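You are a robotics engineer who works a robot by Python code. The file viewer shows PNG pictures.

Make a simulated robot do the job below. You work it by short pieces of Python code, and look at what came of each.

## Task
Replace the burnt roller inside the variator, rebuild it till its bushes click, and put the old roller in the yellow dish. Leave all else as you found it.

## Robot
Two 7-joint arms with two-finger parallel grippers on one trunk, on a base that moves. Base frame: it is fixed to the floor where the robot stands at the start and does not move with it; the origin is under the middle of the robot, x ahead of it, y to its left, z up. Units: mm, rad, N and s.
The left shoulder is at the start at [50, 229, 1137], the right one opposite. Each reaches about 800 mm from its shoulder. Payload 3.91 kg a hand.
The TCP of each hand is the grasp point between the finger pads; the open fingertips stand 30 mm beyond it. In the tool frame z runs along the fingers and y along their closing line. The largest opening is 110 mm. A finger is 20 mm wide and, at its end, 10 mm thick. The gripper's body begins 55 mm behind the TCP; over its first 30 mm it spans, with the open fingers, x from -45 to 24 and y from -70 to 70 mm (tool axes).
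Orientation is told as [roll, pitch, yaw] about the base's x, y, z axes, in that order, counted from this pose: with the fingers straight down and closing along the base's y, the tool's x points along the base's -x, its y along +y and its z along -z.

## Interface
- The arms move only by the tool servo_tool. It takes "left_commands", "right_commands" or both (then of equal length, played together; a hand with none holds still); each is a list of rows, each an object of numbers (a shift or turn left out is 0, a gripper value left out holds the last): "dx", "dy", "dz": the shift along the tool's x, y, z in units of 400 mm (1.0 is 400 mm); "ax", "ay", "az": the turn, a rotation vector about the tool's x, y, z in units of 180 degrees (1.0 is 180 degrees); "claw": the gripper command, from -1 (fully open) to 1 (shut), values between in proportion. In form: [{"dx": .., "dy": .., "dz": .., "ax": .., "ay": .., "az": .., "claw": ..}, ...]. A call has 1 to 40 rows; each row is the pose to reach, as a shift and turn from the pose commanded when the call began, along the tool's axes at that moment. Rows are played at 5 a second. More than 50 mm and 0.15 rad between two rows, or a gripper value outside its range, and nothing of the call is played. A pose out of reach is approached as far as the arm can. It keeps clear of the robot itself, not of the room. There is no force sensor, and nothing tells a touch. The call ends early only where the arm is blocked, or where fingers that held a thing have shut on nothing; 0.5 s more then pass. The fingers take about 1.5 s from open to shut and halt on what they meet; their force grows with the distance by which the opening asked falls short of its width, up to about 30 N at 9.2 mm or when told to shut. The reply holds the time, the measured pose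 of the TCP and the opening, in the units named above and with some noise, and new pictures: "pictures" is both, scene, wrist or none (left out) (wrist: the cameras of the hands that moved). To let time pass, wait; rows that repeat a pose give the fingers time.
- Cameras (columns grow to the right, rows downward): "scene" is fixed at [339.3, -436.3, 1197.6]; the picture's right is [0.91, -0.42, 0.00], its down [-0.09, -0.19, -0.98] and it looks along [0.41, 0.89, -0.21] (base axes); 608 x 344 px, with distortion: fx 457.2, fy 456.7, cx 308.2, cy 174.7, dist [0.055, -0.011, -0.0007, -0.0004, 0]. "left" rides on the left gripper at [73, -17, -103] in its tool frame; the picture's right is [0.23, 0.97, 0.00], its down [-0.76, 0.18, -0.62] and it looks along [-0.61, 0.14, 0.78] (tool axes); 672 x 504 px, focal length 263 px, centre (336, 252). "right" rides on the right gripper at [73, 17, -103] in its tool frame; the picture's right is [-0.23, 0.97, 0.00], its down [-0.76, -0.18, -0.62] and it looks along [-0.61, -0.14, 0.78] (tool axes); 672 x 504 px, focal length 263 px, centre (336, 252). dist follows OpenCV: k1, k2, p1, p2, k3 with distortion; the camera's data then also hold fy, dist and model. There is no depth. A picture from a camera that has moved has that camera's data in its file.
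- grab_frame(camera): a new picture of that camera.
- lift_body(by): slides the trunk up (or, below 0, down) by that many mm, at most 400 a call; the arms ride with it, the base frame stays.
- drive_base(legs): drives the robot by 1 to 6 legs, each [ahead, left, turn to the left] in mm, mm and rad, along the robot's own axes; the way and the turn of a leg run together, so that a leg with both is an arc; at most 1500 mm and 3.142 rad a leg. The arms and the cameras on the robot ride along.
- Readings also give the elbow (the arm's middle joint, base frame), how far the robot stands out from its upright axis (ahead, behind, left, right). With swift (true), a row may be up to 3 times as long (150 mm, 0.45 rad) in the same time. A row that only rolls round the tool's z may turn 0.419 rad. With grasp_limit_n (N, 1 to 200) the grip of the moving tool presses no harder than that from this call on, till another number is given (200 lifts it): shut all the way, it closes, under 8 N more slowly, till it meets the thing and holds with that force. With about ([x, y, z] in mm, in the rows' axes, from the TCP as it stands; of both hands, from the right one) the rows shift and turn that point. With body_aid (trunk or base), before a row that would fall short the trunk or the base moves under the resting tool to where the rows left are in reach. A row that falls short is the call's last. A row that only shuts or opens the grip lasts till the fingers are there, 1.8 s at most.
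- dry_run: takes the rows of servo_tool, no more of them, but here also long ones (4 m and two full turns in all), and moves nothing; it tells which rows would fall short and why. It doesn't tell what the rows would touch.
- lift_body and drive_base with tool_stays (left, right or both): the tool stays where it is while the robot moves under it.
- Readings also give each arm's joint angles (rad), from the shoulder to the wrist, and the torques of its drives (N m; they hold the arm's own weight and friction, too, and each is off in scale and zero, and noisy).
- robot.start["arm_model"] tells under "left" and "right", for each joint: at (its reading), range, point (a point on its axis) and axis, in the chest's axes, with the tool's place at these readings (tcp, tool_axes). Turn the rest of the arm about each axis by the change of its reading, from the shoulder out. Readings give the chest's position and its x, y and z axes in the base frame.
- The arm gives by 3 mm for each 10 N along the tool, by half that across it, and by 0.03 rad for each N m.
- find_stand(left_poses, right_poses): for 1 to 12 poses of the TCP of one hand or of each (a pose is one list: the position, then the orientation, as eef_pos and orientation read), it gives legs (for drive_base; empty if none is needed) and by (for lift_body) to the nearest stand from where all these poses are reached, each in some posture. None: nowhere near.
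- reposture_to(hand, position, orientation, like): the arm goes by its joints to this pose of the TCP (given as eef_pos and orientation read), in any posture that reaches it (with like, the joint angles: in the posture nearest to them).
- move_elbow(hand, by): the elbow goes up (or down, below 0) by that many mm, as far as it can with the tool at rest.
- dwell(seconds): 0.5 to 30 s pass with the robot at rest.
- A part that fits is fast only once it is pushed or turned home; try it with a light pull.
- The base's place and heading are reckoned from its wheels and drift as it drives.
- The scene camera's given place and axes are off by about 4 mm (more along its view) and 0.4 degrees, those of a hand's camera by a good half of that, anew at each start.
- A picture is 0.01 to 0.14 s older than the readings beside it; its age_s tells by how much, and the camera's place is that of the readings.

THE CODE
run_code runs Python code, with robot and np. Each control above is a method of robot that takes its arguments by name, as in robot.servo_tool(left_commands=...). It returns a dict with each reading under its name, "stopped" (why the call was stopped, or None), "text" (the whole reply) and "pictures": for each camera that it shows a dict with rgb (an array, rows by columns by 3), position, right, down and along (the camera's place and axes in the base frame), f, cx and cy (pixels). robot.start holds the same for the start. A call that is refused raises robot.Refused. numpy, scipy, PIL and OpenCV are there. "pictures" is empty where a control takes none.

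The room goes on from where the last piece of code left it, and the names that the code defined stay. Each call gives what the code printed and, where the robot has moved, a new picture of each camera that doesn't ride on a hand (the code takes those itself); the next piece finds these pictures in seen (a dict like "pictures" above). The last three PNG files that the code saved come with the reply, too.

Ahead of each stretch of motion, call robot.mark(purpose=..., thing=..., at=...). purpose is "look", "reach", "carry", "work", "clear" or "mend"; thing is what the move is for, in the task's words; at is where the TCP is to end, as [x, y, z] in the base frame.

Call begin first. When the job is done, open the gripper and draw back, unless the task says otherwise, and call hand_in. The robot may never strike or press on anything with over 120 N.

Request:
begin()

```text
The code runs in /workdir/runs/start0.
clock: 0.0
left_eef_pos: [325.7, 461.1, 1118.9]
left_orientation: [-0.001, 0.0, 0.001]
left_opening: 109.9
left_joint angles: [0.281, 2.059, -0.093, 1.85, 2.08, -1.635, 0.204]
left_joint torques: [5.0, 8.45, 4.49, -2.65, 0.06, 0.0, 0.03]
left_elbow: [27.2, 504.3, 1279.8]
right_eef_pos: [350.1, 38.6, 1117.0]
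right_orientation: [0.001, 0.0, 0.002]
right_opening: 110.1
right_joint angles: [1.806, 0.115, -1.264, 1.676, -1.292, 1.868, -1.503]
right_joint torques: [11.33, 1.09, 6.06, -2.12, -0.03, 0.05, -0.03]
right_elbow: [348.5, -244.8, 1215.5]
trunk travel left (down, up): [-357.0, 146.0]
robot x, y, heading: [0.9, -0.3, 0.003]
stands out: [413.0, 295.0, 570.0, 301.0]
chest position: [-0.3, 0.2, 1137.2]
chest axes: [[1.0, 0.0, 0.0], [0.0, 1.0, 0.0], [0.0, 0.0, 1.0]]
at 0 s; pictures: scene
```

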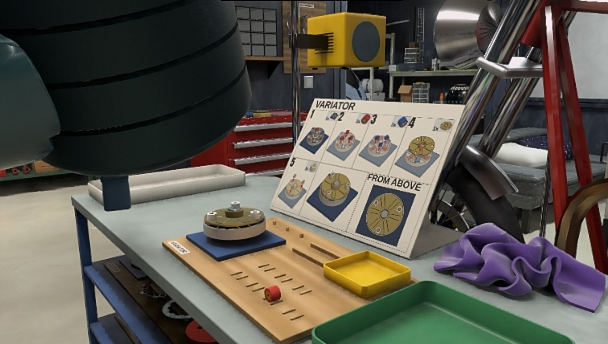

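```python
from PIL import Image
import cv2
print(robot.start.keys())
print(robot.start['arm_model'])
def save(p,name,scale=1,crop=None):
    im=Image.fromarray(np.asarray(p['rgb']).astype(np.uint8))
    if crop: im=im.crop(crop)
    if scale!=1: im=im.resize((int(im.width*scale),int(im.height*scale)),Image.LANCZOS)
    im.save(name)
P={}
for c in ['scene','left','right']:
    r=robot.grab_frame(camera=c)
    p=r['pictures'][c];P[c]=p
    print(c,{k:v for k,v in p.items() if k!='rgb'})
    save(p,c+'.png',2)
print(r['text'])
```

```text
dict_keys(['stopped', 'text', 'clock', 'left_eef_pos', 'left_orientation', 'left_opening', 'left_joint angles', 'left_joint torques', 'left_elbow', 'right_eef_pos', 'right_orientation', 'right_opening', 'right_joint angles', 'right_joint torques', 'right_elbow', 'trunk travel left (down, up)', 'robot x, y, heading', 'stands out', 'chest position', 'chest axes', 'pictures', 'arm_model'])
{'left': {'at': [0.28013, 2.05862, -0.0932, 1.85022, 2.08078, -1.63537, 0.20351], 'range': [[-1.15192, 2.96706], [-0.40143, 2.56563], [-2.56563, 2.56563], [0.03491, 2.51327], [-2.86234, 2.86234], [-2.00713, 2.00713], [-3.00197, 3.00197]], 'point': [[50.0, 164.6, 0.0], [50.0, 229.0, 0.0], [37.9, 311.2, 41.9], [29.4, 503.7, 143.6], [126.1, 501.6, 159.5], [325.5, 460.4, 172.7], [325.5, 460.4, 117.7]], 'axis': [[0.0, -1.0, 0.0], [0.961, 0.0, 0.2765], [0.1296, -0.8833, -0.4505], [0.1538, 0.4667, -0.8709], [-0.9773, 0.2018, -0.0645], [-0.2022, -0.9793, 0.0], [0.0, 0.0, 1.0]], 'slides': [False, False, False, False, False, False, False], 'tcp': [325.5, 460.4, -17.3], 'tool_axes': [[-1.0, 0.0, 0.0], [0.0, 1.0, 0.0], [0.0, 0.0, -1.0]]}, 'right': {'at': [1.80624, 0.11484, -1.26432, 1.67482, -1.29154, 1.8682, -1.50325], 'range': [[-1.15192, 2.96706], [-0.40143, 2.56563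], [-2.56563, 2.56563], [0.03491, 2.51327], [-2.86234, 2.86234], [-2.00713, 2.00713], [-3.00197, 3.00197]], 'point': [[50.0, -164.6, 0.0], [50.0, -229.0, 0.0], [139.8, -239.7, 21.5], [350.2, -245.6, 78.2], [363.3, -154.3, 111.6], [350.1, 40.3, 171.4], [350.1, 40.3, 116.4]], 'axis': [[0.0, -1.0, 0.0], [0.2332, 0.0, -0.9724], [0.966, -0.1147, 0.2317], [-0.256, -0.2996, 0.9191], [-0.0645, 0.9539, 0.2931], [-0.9977, -0.0674, 0.0], [0.0, 0.0, -1.0]], 'slides': [False, False, False, False, False, False, False], 'tcp': [350.1, 40.3, -18.6], 'tool_axes': [[-1.0, 0.0001, 0.0], [0.0001, 1.0, 0.0], [0.0, 0.0, -1.0]]}}
scene {'position': array([ 339.3, -436.3, 1197.6]), 'right': array([ 0.9058, -0.4236,  0.    ]), 'down': array([-0.089 , -0.1903, -0.9777]), 'along': array([ 0.4142,  0.8856, -0.2101]), 'f': 457.2, 'cx': 308.2, 'cy': 174.7, 'fy': 456.7, 'dist': array([ 0.055 , -0.011 , -0.0007, -0.0004,  0.    ]), 'model': 'radial', 'age_s': 0.044}
left {'position': array([ 252.3,  445.2, 1222.8]), 'right': array([-2.276e-01,  9.737e-01, -5.000e-04]), 'down': array([0.7622, 0.1785, 0.6222]), 'along': array([ 0.606 ,  0.1412, -0.7828]), 'f': 263.4, 'cx': 336.0, 'cy': 252.0, 'age_s': 0.043}
right {'position': array([ 276.5,   58.2, 1222.4]), 'right': array([0.2284, 0.9735, 0.    ]), 'down': array([ 0.7621, -0.1789,  0.6223]), 'along': array([ 0.6059, -0.1422, -0.7828]), 'f': 263.4, 'cx': 336.0, 'cy': 252.0, 'age_s': 0.014}
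taken
at 0 s; pictures: scene.png, left.png, right.png
```

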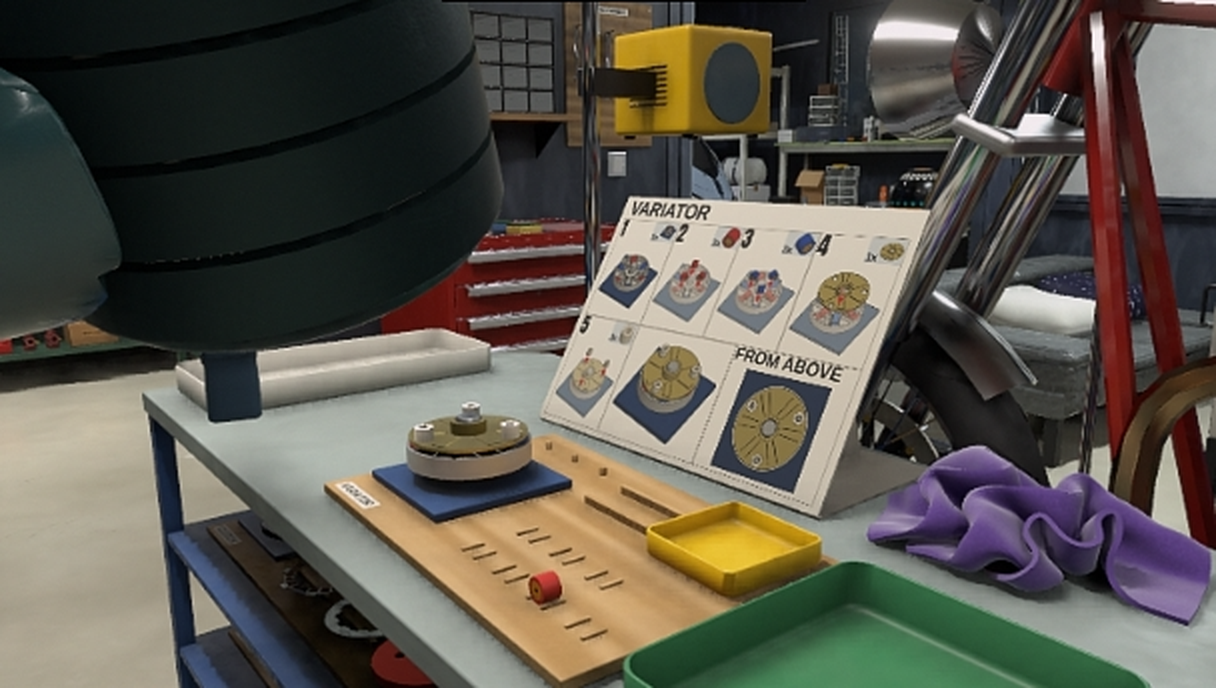

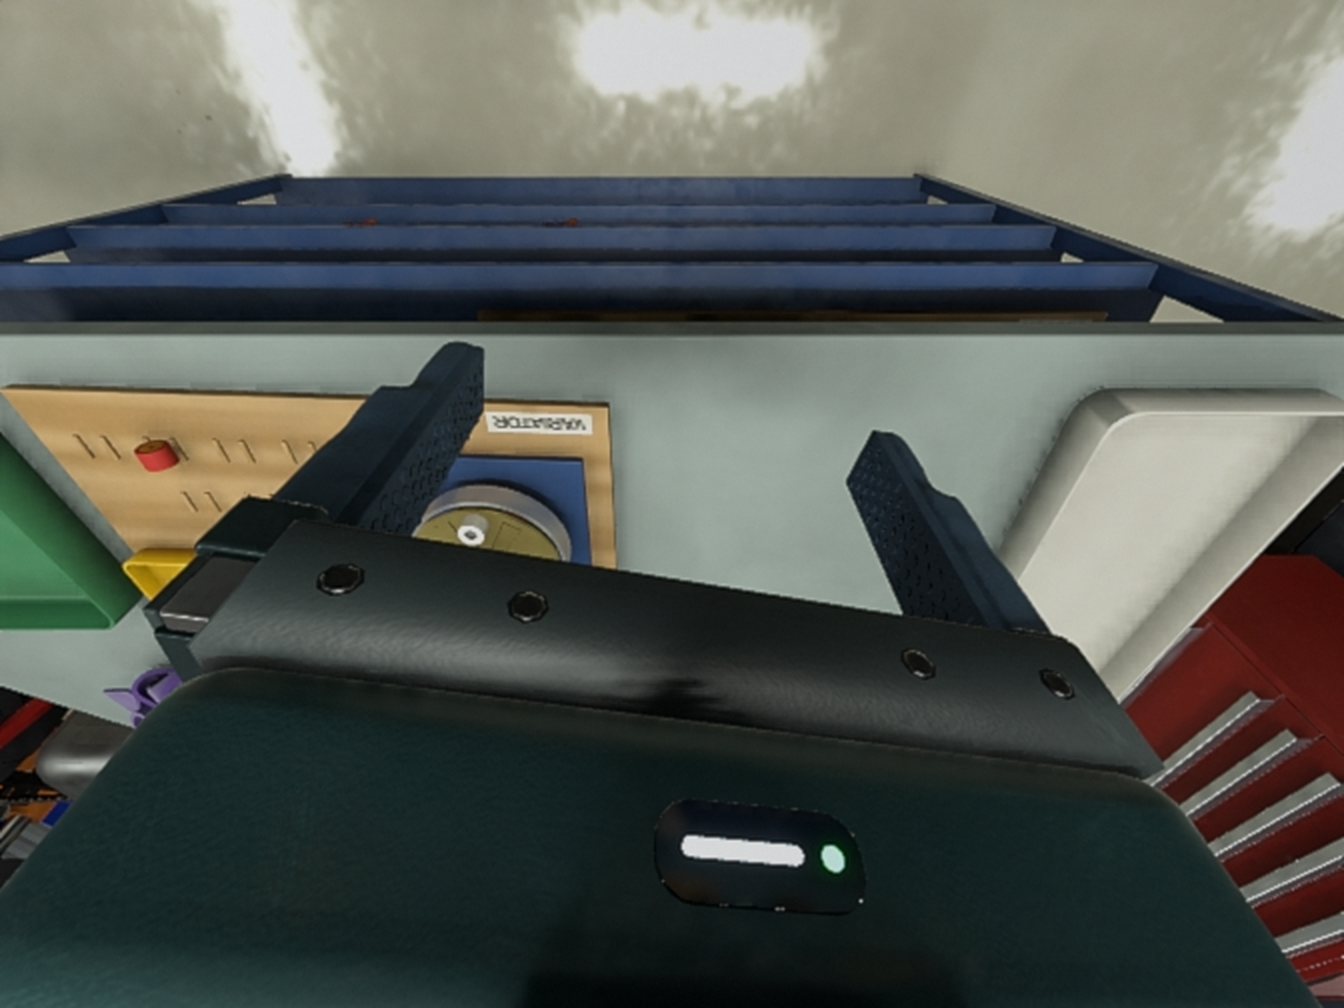

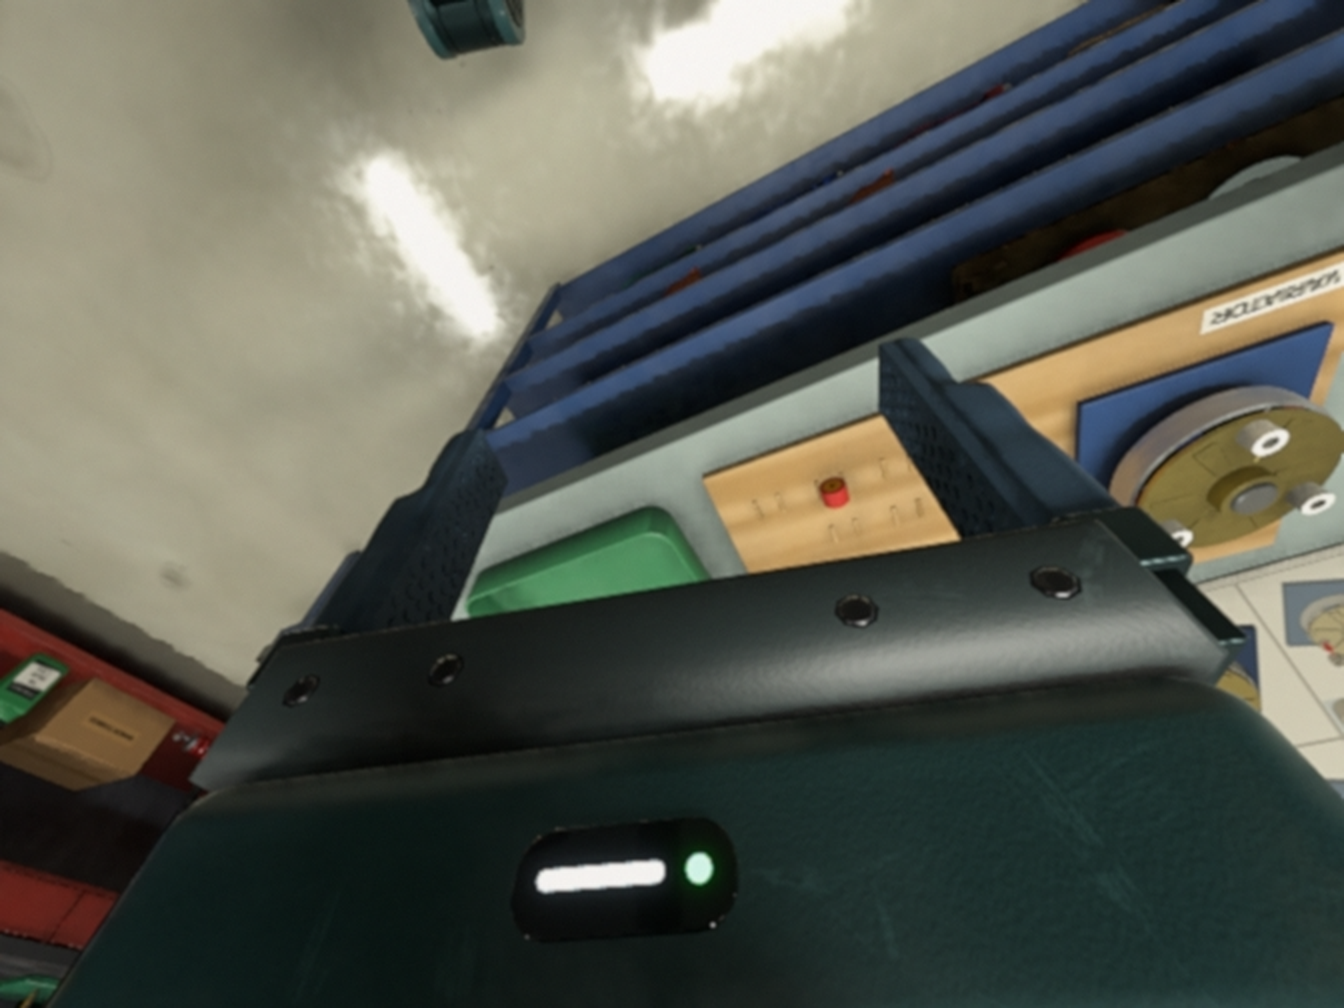

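```python
def avg(c,n=8):
    a=[]
    for i in range(n):
        p=robot.grab_frame(camera=c)['pictures'][c]
        a.append(p['rgb'].astype(float))
    p=dict(p);p['rgb']=np.mean(a,0)
    return p
S=avg('scene',10)
save(S,'a.png',6,(265,90,475,265))
save(S,'b.png',8,(155,185,325,305))
save(S,'c.png',5,(155,185,425,344))
```

```text
at 0 s; pictures: a.png, b.png, c.png
```

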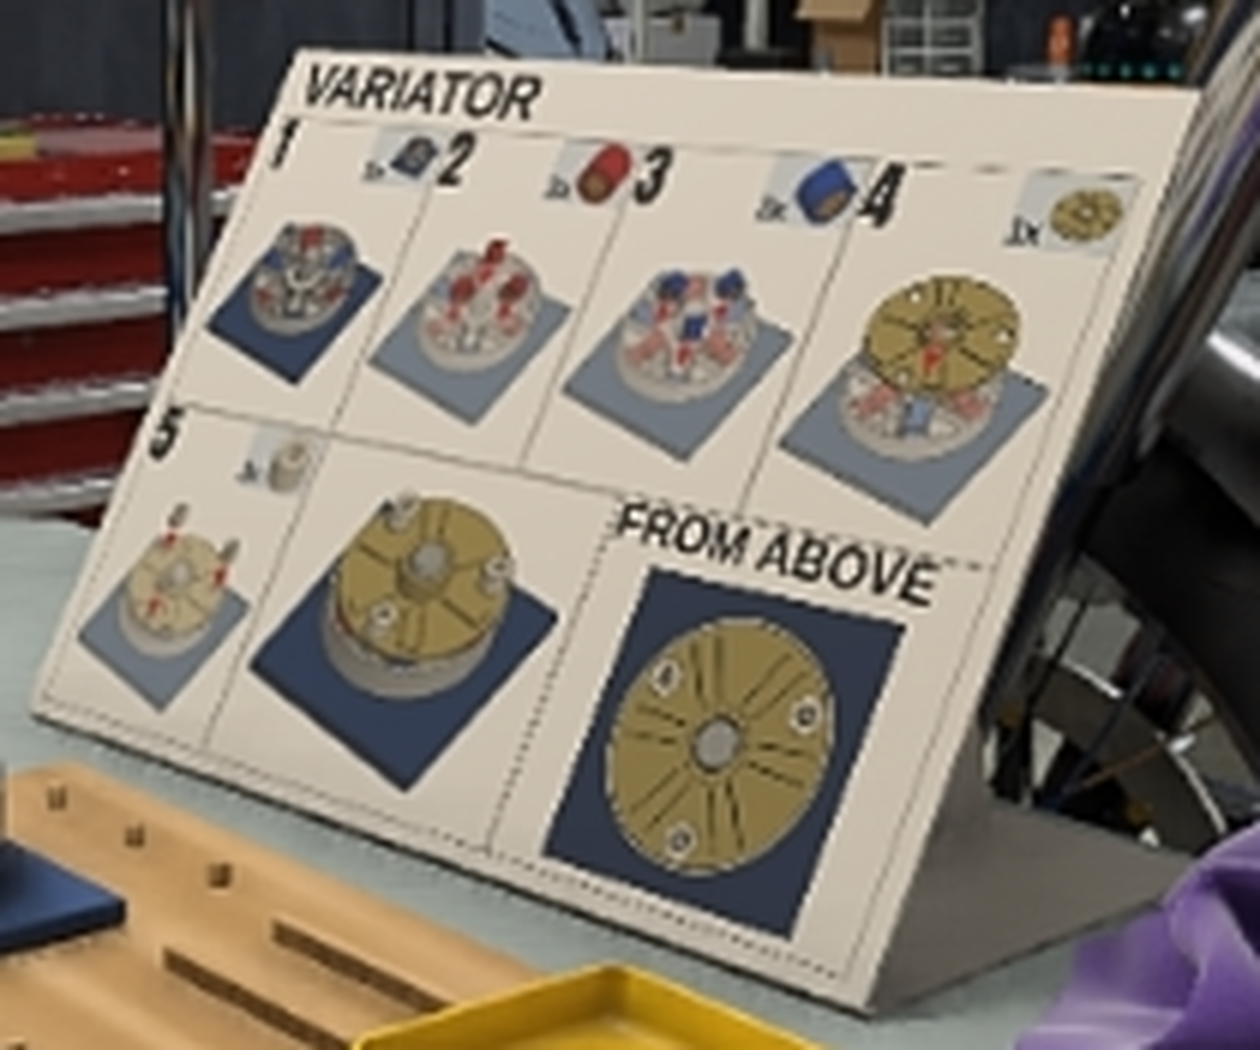

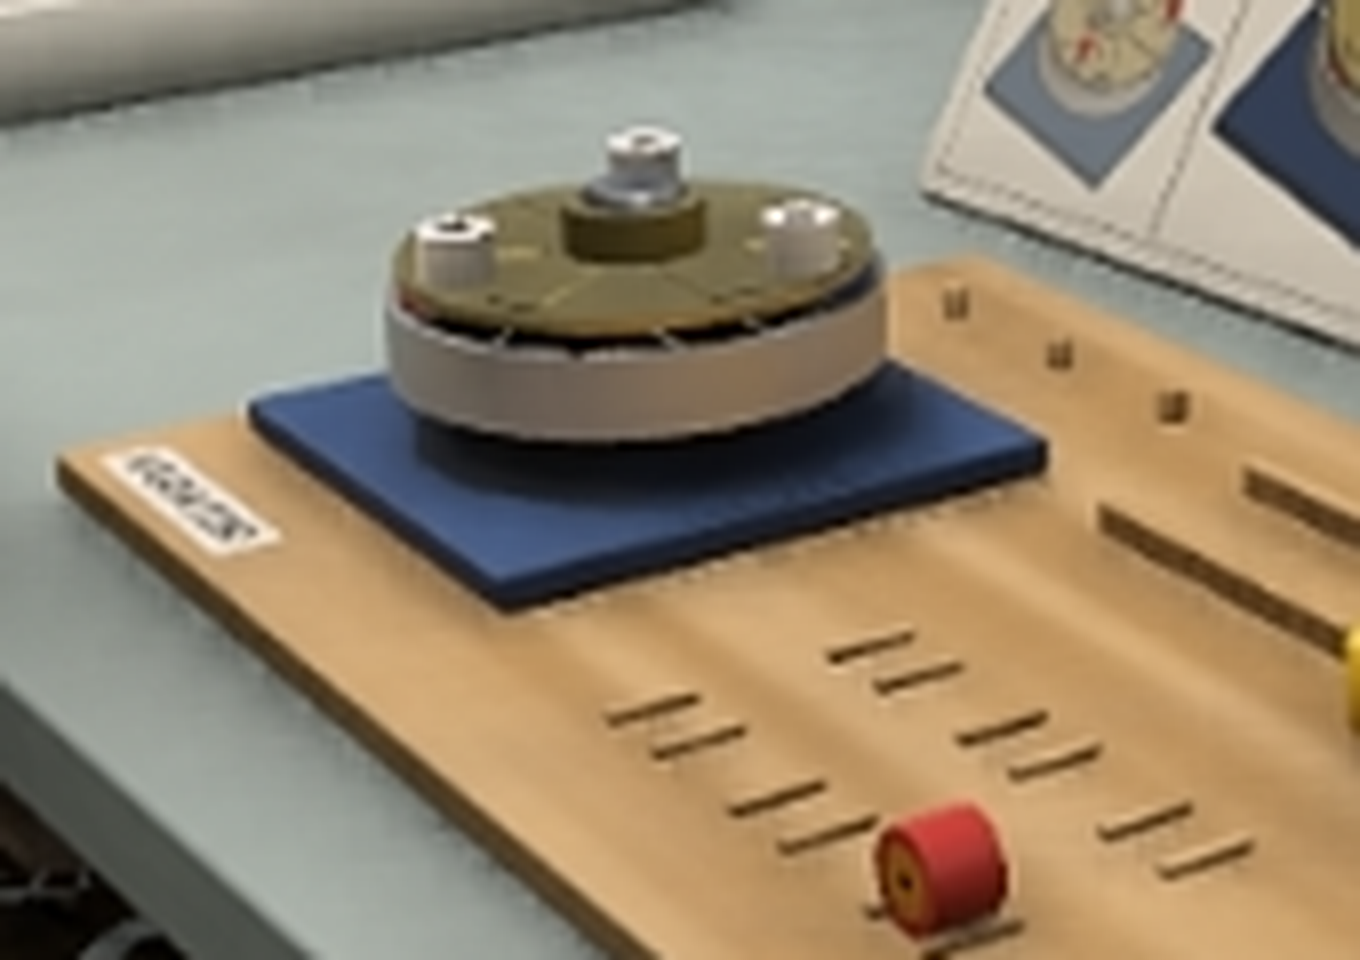

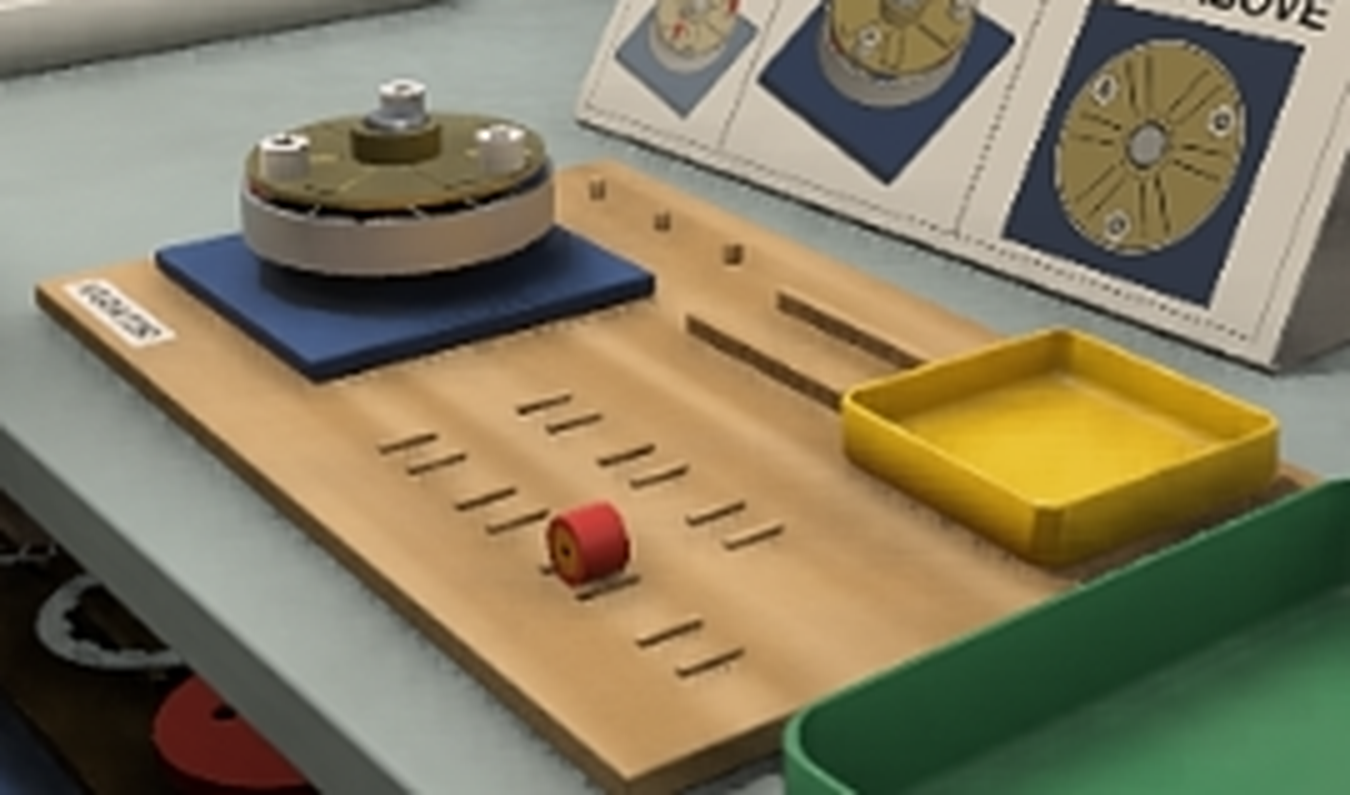

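```python
L0=avg('left',8);R0=avg('right',8)
save(L0,'a.png',4,(0,160,336,320))
save(R0,'b.png',4,(336,110,672,320))
```

```text
at 0 s; pictures: a.png, b.png
```

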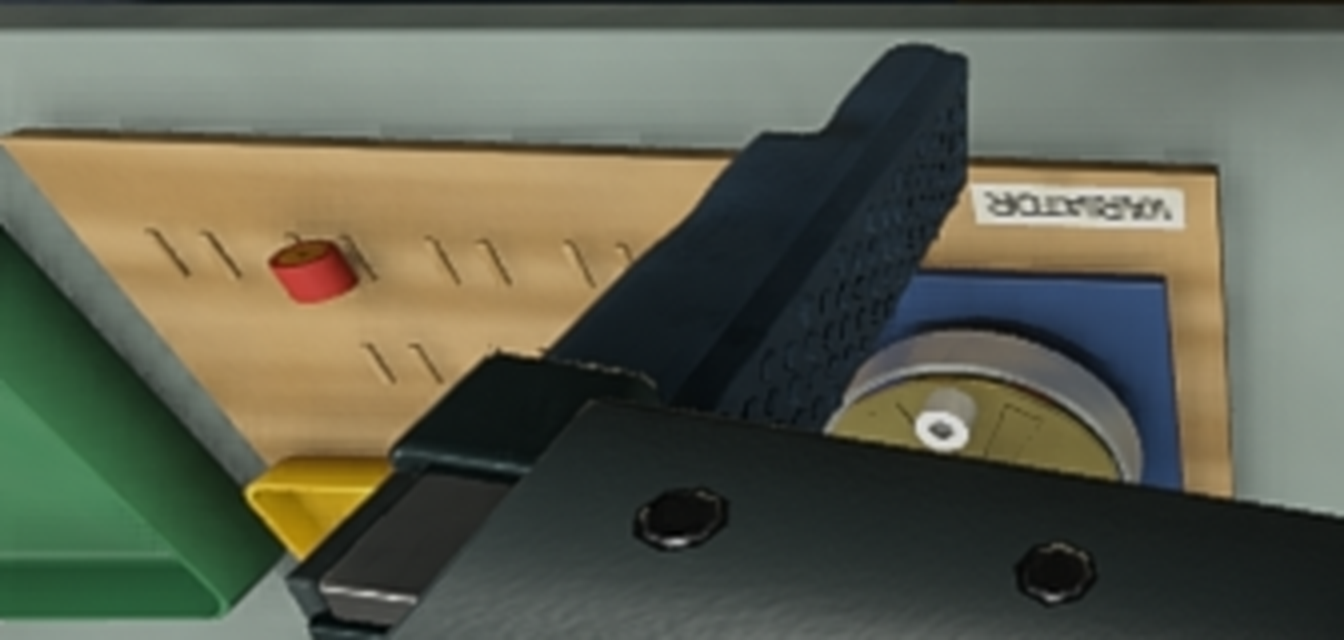

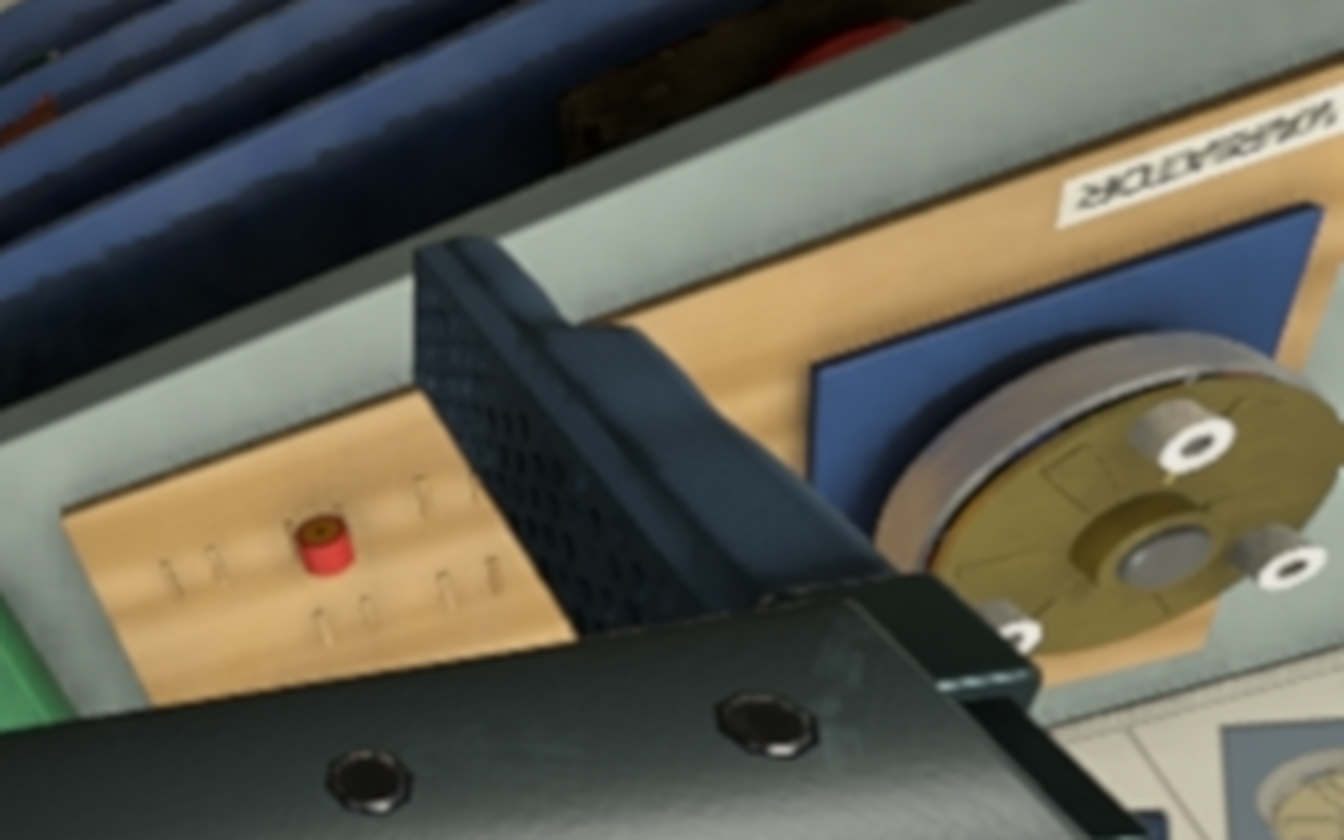

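```python
from scipy.spatial.transform import Rotation as Rot
from scipy.optimize import least_squares
np.set_printoptions(precision=1,suppress=True,linewidth=150)
# pixel convention: continuous coordinates, (0,0)= top-left corner of the image
def ray(p,u,v):
    if 'dist' in p:
        K=np.array([[p['f'],0,p['cx']],[0,p['fy'],p['cy']],[0,0,1]])
        x,y=cv2.undistortPoints(np.array([[[u,v]]],float),K,np.array(p['dist']))[0,0]
    else:
        x,y=(u-p['cx'])/p['f'],(v-p['cy'])/p['f']
    d=x*p['right']+y*p['down']+p['along']
    return np.array(p['position'],float),d/np.linalg.norm(d)
def proj(p,X):
    X=np.atleast_2d(X)-p['position']
    z=X@p['along'];x=X@p['right']/z;y=X@p['down']/z
    if 'dist' in p:
        k1,k2,p1,p2,k3=p['dist'];r2=x*x+y*y;g=1+k1*r2+k2*r2**2+k3*r2**3
        x,y=x*g+2*p1*x*y+p2*(r2+2*x*x),y*g+p1*(r2+2*y*y)+2*p2*x*y
    return np.stack([p['f']*x+p['cx'],p.get('fy',p['f'])*y+p['cy']],1)
def tri(obs):
    A=np.zeros((3,3));b=np.zeros(3)
    for p,(u,v) in obs:
        o,d=ray(p,u,v);M=np.eye(3)-np.outer(d,d);A+=M;b+=M@o
    X=np.linalg.solve(A,b)
    return X,[np.round(proj(p,X)[0]-uv,1) for p,uv in obs]
def onz(p,uv,z):
    o,d=ray(p,*uv);return o+d*(z-o[2])/d[2]
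l=lambda x,y:(L0,(x/4,160+y/4))
r_=lambda x,y:(R0,(336+x/4,110+y/4))
s8=lambda x,y:(S,(155+x/8,185+y/8))
s5=lambda x,y:(S,(155+x/5,185+y/5))
for n,o in dict(boardNR=[l(0,140),r_(63,518),s5(628,781)],boardNL=[l(1217,175),s8(57,455)],
  blueNL=[l(1165,282),r_(1322,208),s8(250,402)],blueNR=[r_(819,370),s8(505,585)],
  bushA=[l(941,430),r_(1198,444),s8(456,226)],bushB=[r_(1293,568),s8(645,141)],bushC=[r_(1012,637),s8(801,212)],
  shaft=[r_(1168,559),s8(636,189)],roller=[l(303,255),r_(320,530),s8(905,880)]).items():
    print(n,*tri(o))
```

```text
boardNR [519.5  27.3 886.4] [array([-0.3, -0.7]), array([0.4, 0.8]), array([-0.1,  0.5])]
boardNL [439.3 441.9 884.7] [array([-0.1,  0.5]), array([-0.3,  0.3])]
blueNL [482.8 430.4 895.8] [array([0.1, 1.1]), array([-1.4, -0.6]), array([-0.4, -0.1])]
blueNR [511.5 295.7 893.1] [array([0.1, 0.4]), array([-0.2,  0.3])]
bushA [519.8 366.  953.4] [array([0.4, 0.6]), array([-1.7, -0.1]), array([-0.5, -0.2])]
bushB [581.1 420.4 952.5] [array([-0.3, -0.5]), array([ 0.2, -0.2])]
bushC [594.9 342.2 952.8] [array([0. , 0.2]), array([-0.1,  0.1])]
shaft [566.7 378.1 953.2] [array([-0.3, -0.5]), array([ 0.2, -0.3])]
roller [538.9 123.3 897.6] [array([-0.2, -0.2]), array([0.4, 0.5]), array([-0.2,  0.5])]
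at 0 s; pictures: none, as the robot has not moved
```

```python
for n,(o,z) in dict(pin1b=(s8(957,318),885),pin2b=(s8(1060,368),885),pin3b=(s8(1174,421),885),boardFL=(s8(965,256),885),
  rail1=(s8(1100,530),885),rail2=(s8(1245,492),885),rail1b=(s5(840,410),885),rail2b=(s5(905,368),885),
  dishNRb=(s5(1048,567),885),dishNLb=(s5(845,455),885),dishFRb=(s5(1278,470),885),blueFR=(s8(1045,440),895)).items():
    print(n,onz(*o,z))
for z in (900,905,910,915):
    print(z,[onz(*s5(*q),z) for q in [(1048,508),(840,400),(1068,329),(1280,420)]])
C=np.array([565.3,376.2,0])
def circ(c,r,z,n=72):
    t=np.linspace(0,2*np.pi,n);return np.stack([c[0]+r*np.cos(t),c[1]+r*np.sin(t),np.full(n,z)],1)
def overlay(p,name,curves,scale,crop,gain=1):
    rgb=np.clip(np.asarray(p['rgb'],float)*gain,0,255).astype(np.uint8)
    im=Image.fromarray(rgb).crop(crop);im=np.array(im.resize((int(im.width*scale),int(im.height*scale)),Image.BICUBIC))
    cols=[(255,0,255),(0,255,0),(0,255,255),(255,0,0),(255,255,0)]
    for i,c in enumerate(curves):
        uv=(proj(p,c)-np.array(crop[:2]))*scale
        for q in uv:
            cv2.circle(im,(int(round(q[0])),int(round(q[1]))),1,cols[i%5],-1)
    Image.fromarray(im).save(name)
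bA=np.array([519.8,366,953]);bB=np.array([581.1,420.4,953]);bC=np.array([594.9,342.2,953])
cv_=[circ(C,58,930),circ(C,58,910),circ(C,56,937),circ(C,17,949),circ(C,17,937),circ(C,11,953)]+[circ(b,9,z,24) for b in (bA,bB,bC) for z in (953,939)]
overlay(S,'a.png',cv_,14,(190,190,280,255))
overlay(R0,'b.png',cv_,9,(540,180,672,290))
overlay(L0,'c.png',cv_,10,(190,225,310,295))
```

```text
pin1b [672.4 446.6 885. ]
pin2b [681.9 397.2 885. ]
pin3b [692.2 348.5 885. ]
boardFL [694.4 497.7 885. ]
rail1 [647.3 289.9 885. ]
rail2 [687.5 297.3 885. ]
rail1b [665.9 203.4 885. ]
rail2b [702.8 225.9 885. ]
dishNRb [670.1  79.7 885. ]
dishNLb [651.4 171.2 885. ]
dishFRb [770.1 104.5 885. ]
blueFR [648.  324.5 895. ]
900 [array([673.4,  85.5, 900. ]), array([653.8, 179.7, 900. ]), array([753.6, 201. , 900. ]), array([772.7, 107.8, 900. ])]
905 [array([667.7,  76.8, 905. ]), array([648.5, 169.4, 905. ]), array([746.6, 190.3, 905. ]), array([765.4,  98.6, 905. ])]
910 [array([662.1,  68. , 910. ]), array([643.2, 159. , 910. ]), array([739.7, 179.6, 910. ]), array([758.1,  89.5, 910. ])]
915 [array([656.5,  59.2, 915. ]), array([637.9, 148.7, 915. ]), array([732.7, 168.9, 915. ]), array([750.8,  80.4, 915. ])]
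at 0 s; pictures: a.png, b.png, c.png
```

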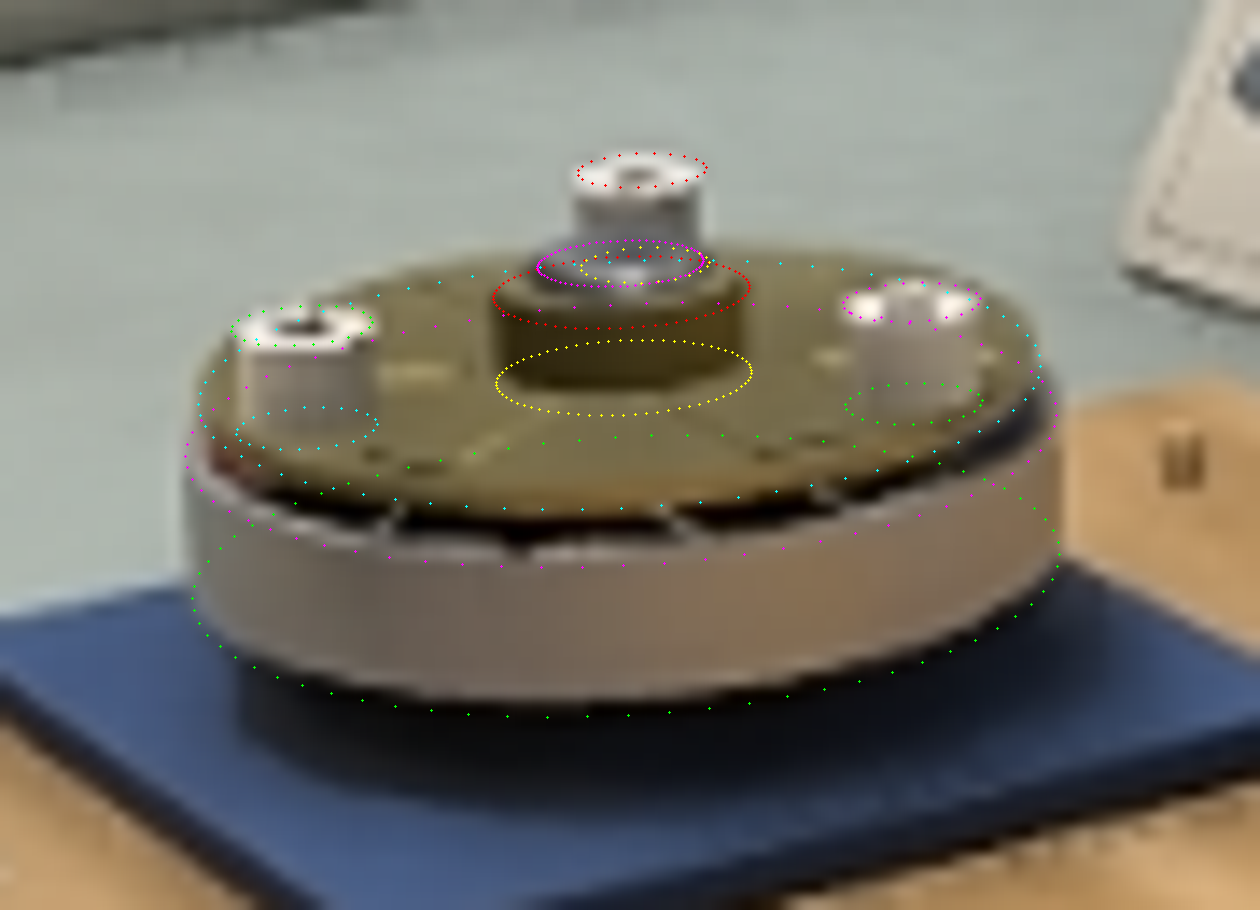

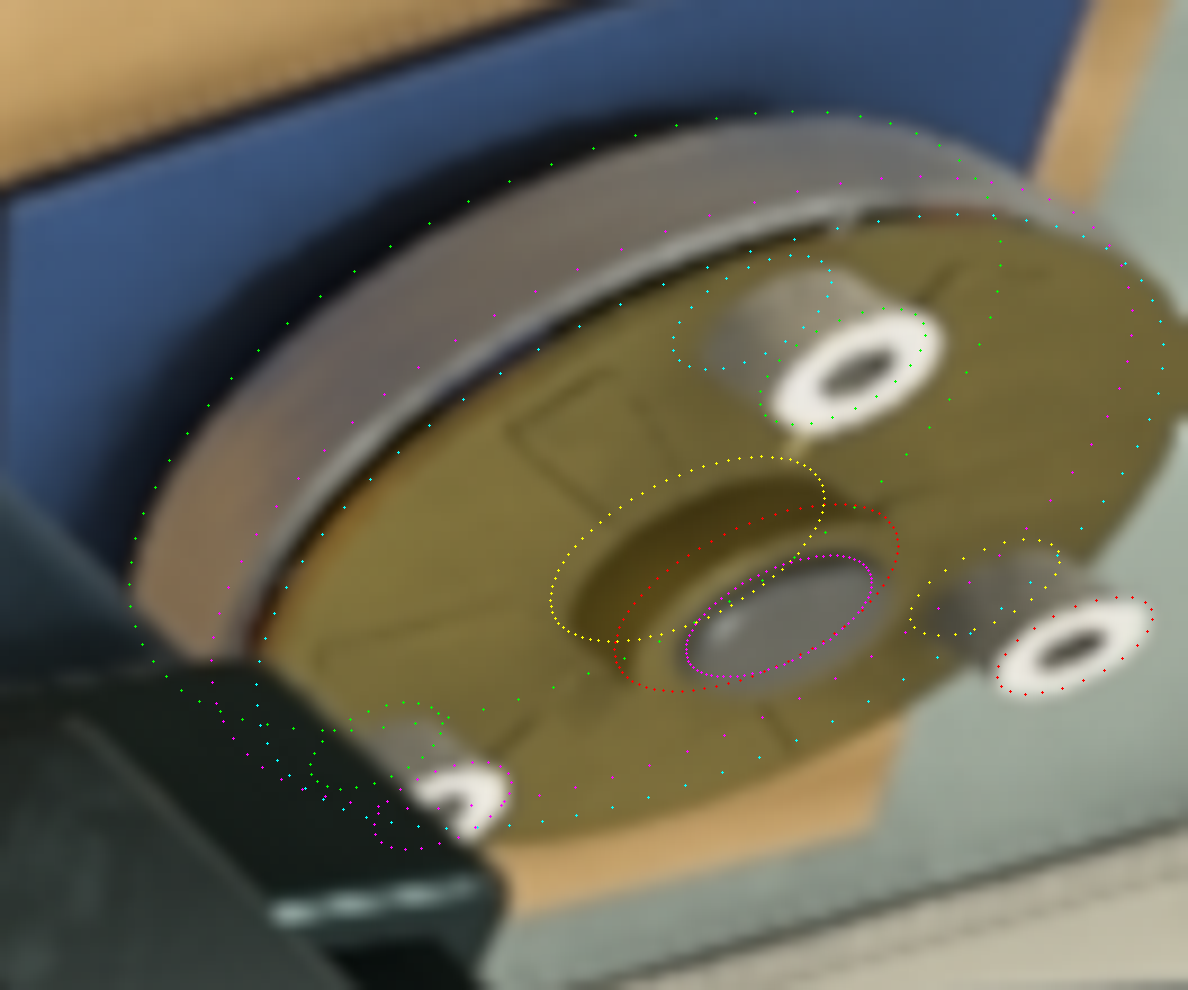

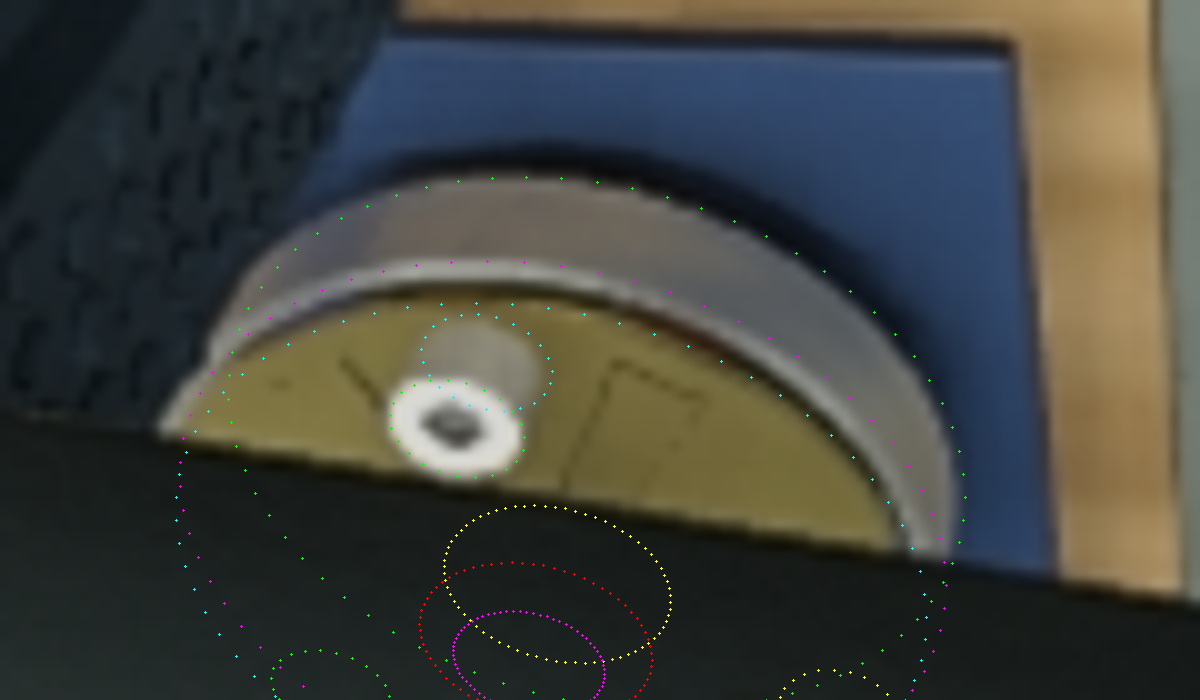

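```python
print('table edge',onz(L0,(10,168),878),onz(L0,(660,168),878),onz(S,(72,196),878),onz(S,(235,344),878))
print('card',onz(S,(271,209),878),onz(S,(409,259),878))
print('base bit',[onz(R0,(233,28),z) for z in (0,100,200,300)])
print('table foot',onz(L0,(143,88),0),onz(L0,(458,88),0))
poses=[[520,366,972,0,0,0.19],[581,420,972,0,0,0.5],[595,342,972,0,0,-0.2],[672,447,917,0,0,0.19],[692,348,917,0,0,0.19],[680,240,925,0,0,0.19],[548,125,917,0,0,1.76],[712,138,930,0,0,0.19]]
print(robot.find_stand(left_poses=poses))
poses[6][5]=-1.38
print(robot.find_stand(left_poses=poses))
print([m for m in dir(robot) if not m.startswith('_')])
```

```text
table edge [479.   51.1 878. ] [281.4 895.4 878. ] [275.  931.8 878. ] [472.6  59.  878. ]
card [715.7 584.8 878. ] [828.5 184.7 878. ]
base bit [array([ 154. , -287.2,    0. ]), array([ 164., -259.,  100.]), array([ 174. , -230.7,  200. ]), array([ 184. , -202.4,  300. ])]
table foot [ 564.  -269.1    0. ] [279.5 947.8   0. ]
{'stopped': None, 'text': 'legs: [[150.0, 0.0, 0.0], [0.0, 0.0, -0.262]]\nby: 0.0', 'legs': [[150.0, 0.0, 0.0], [0.0, 0.0, -0.262]], 'by': 0.0, 'pictures': {}}
{'stopped': None, 'text': 'legs: [[150.0, 0.0, 0.0], [0.0, 0.0, -0.262]]\nby: 0.0', 'legs': [[150.0, 0.0, 0.0], [0.0, 0.0, -0.262]], 'by': 0.0, 'pictures': {}}
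['Refused', 'start']
at 0 s; pictures: scene
```

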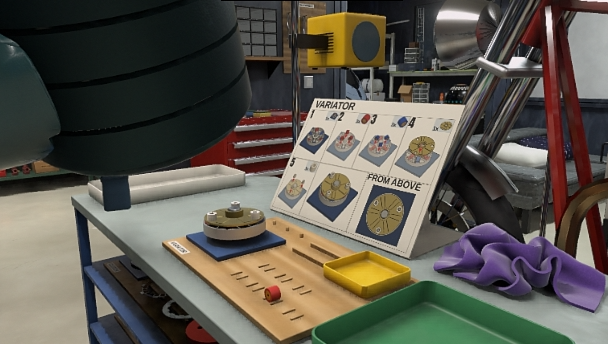

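```python
save(R0,'a.png',10,(180,0,290,60))
for z in (0,150,300):
    print(z,[onz(R0,q,z)[:2] for q in [(0,0),(205,0),(222,29),(262,20),(262,0),(336,0),(400,0),(500,0),(672,0)]])
    print(z,[onz(L0,q,z)[:2] for q in [(0,0),(150,0),(250,0),(336,0),(672,0)]])
```

```text
0 [array([  -91.2, -1017.6]), array([  66.5, -345.6]), array([ 147.5, -326.4]), array([ 157.5, -178.9]), array([ 110.3, -158.7]), array([167.2,  83.9]), array([216.4, 293.7]), array([293.3, 621.5]), array([ 425.6, 1185.4])]
0 [array([ 400.7, -683.7]), array([ 285.6, -191.3]), array([208.9, 136.8]), array([143., 419.]), array([-114.5, 1520.6])]
150 [array([ -46.1, -885.6]), array([  92.2, -296. ]), array([ 163.4, -279.2]), array([ 172.1, -149.8]), array([ 130.7, -132.1]), array([180.6,  80.7]), array([223.8, 264.8]), array([291.3, 552.4]), array([ 407.3, 1047. ])]
150 [array([ 382.5, -545.2]), array([ 281.5, -113.2]), array([214.2, 174.7]), array([156.4, 422.2]), array([ -69.5, 1388.7])]
300 [array([  -1. , -753.6]), array([ 118. , -246.5]), array([ 179.2, -232. ]), array([ 186.7, -120.7]), array([ 151.1, -105.5]), array([194. ,  77.6]), array([231.2, 235.9]), array([289.2, 483.3]), array([389. , 908.7])]
300 [array([ 364.3, -406.7]), array([277.4, -35.2]), array([219.6, 212.5]), array([169.8, 425.4]), array([ -24.5, 1256.8])]
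at 0 s; pictures: a.png
```

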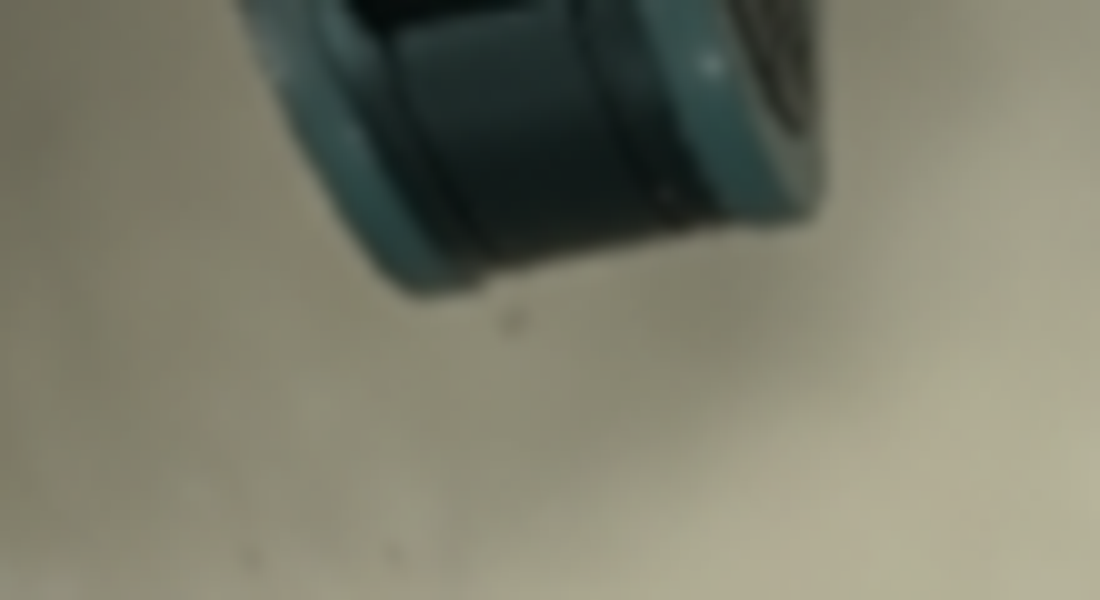

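```python
robot.mark(purpose="reach",thing="variator bushes",at=[529,383,1119])
r=robot.drive_base(legs=[[12,115,-0.45]])
print(r['text'])
L1=avg('left',6);save(L1,'a.png',2)
```

```text
clock: 1.9
left_eef_pos: [531.8, 377.8, 1119.1]
left_orientation: [0.0, 0.0, -0.458]
left_opening: 109.9
left_joint angles: [0.279, 2.059, -0.093, 1.85, 2.08, -1.635, 0.204]
left_joint torques: [5.72, 7.73, 4.56, -2.56, 0.04, 0.01, 0.0]
left_elbow: [286.4, 545.0, 1279.4]
right_eef_pos: [370.6, -9.8, 1118.7]
right_orientation: [-0.001, -0.001, -0.458]
right_opening: 110.1
right_joint angles: [1.806, 0.115, -1.264, 1.676, -1.292, 1.868, -1.503]
right_joint torques: [11.76, 0.57, 6.06, -2.19, -0.05, 0.05, -0.02]
right_elbow: [244.4, -269.1, 1216.5]
trunk travel left (down, up): [-357.0, 146.0]
robot x, y, heading: [38.0, 108.0, -0.46]
stands out: [413.0, 295.0, 570.0, 301.0]
chest position: [37.2, 107.7, 1136.6]
chest axes: [[0.8971, -0.4419, 0.0001], [0.4419, 0.8971, -0.0001], [0.0, 0.0001, 1.0]]
at 2 s; pictures: scene, a.png
```

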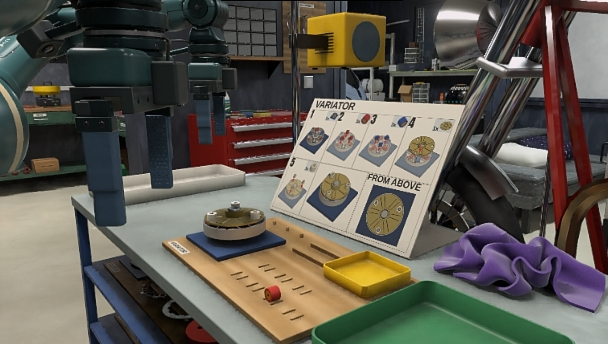

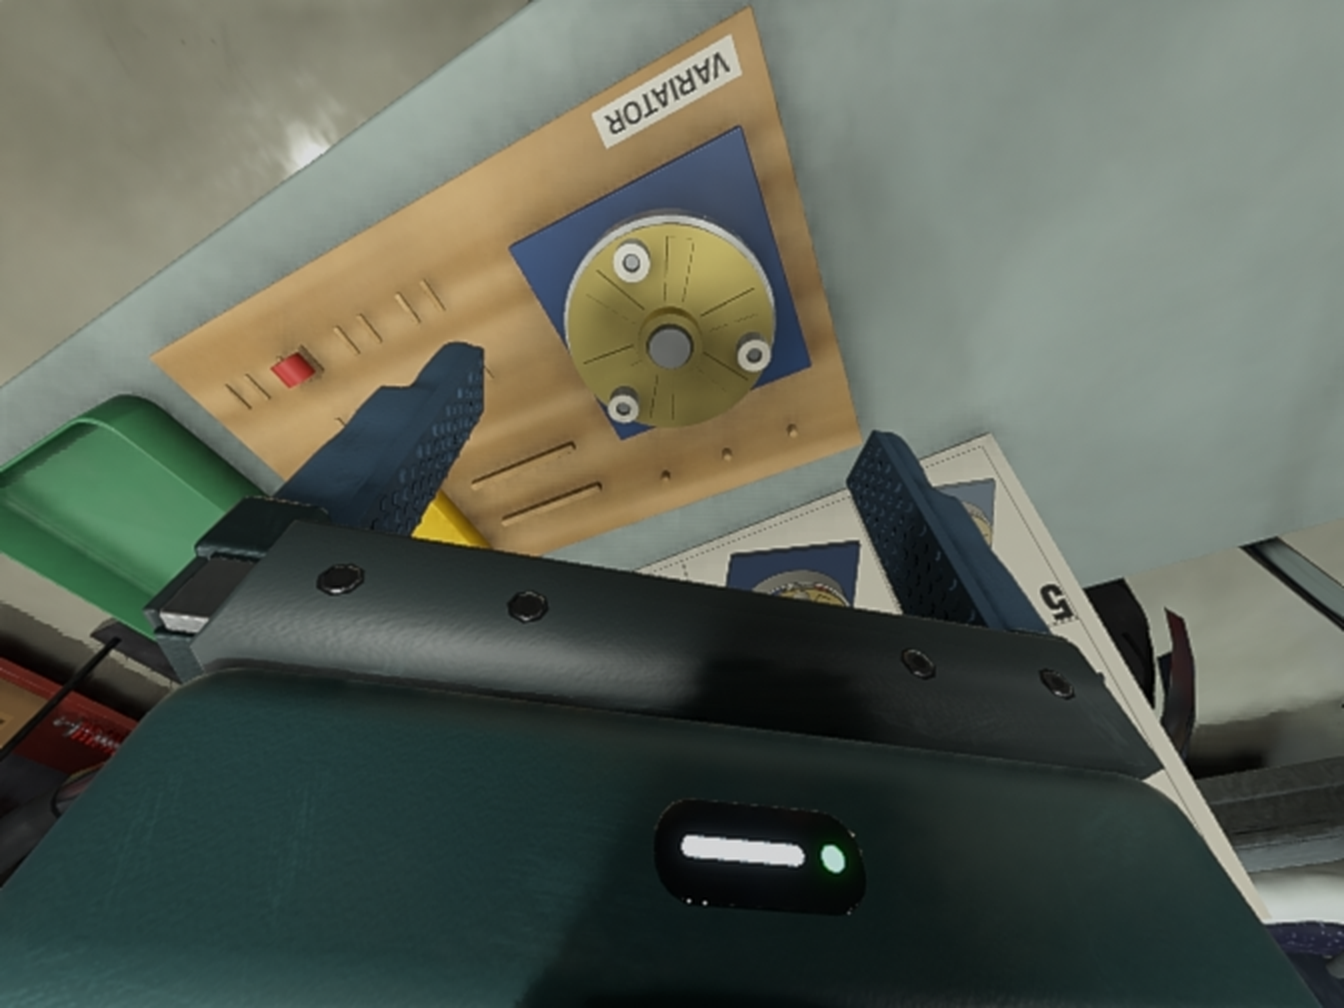

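```python
def avg(c,n=6):
    a=[];ps=[];rs=[]
    for i in range(n):
        r=robot.grab_frame(camera=c);p=r['pictures'][c];ps.append(p)
        a.append(p['rgb'].astype(float))
    p=dict(p);p['rgb']=np.mean(a,0)
    for k in ('position','right','down','along'):
        p[k+'_sd']=np.std([q[k] for q in ps],0)
        p[k]=np.mean([q[k] for q in ps],0)
    return p
L1=avg('left',8)
print({k:np.round(v,4).tolist() for k,v in L1.items() if k!='rgb'})
print(robot.grab_frame(camera='left').keys())
save(L1,'a.png',8,(260,90,420,245))
save(L1,'b.png',6,(100,120,320,285))
S1=avg('scene',8)
save(S1,'c.png',8,(160,40,280,160))
```

```text
{'position': [460.9, 396.2, 1222.8], 'right': [0.2272, 0.9738, 0.0005], 'down': [0.7617, -0.1779, 0.6229], 'along': [0.6068, -0.1411, -0.7822], 'f': 263.4, 'cx': 336.0, 'cy': 252.0, 'age_s': 0.047, 'position_sd': [0.0, 0.0, 0.0], 'right_sd': [0.0, 0.0, 0.0], 'down_sd': [0.0, 0.0, 0.0], 'along_sd': [0.0, 0.0, 0.0]}
dict_keys(['stopped', 'text', 'taken', 'pictures'])
at 2 s; pictures: a.png, b.png, c.png
```

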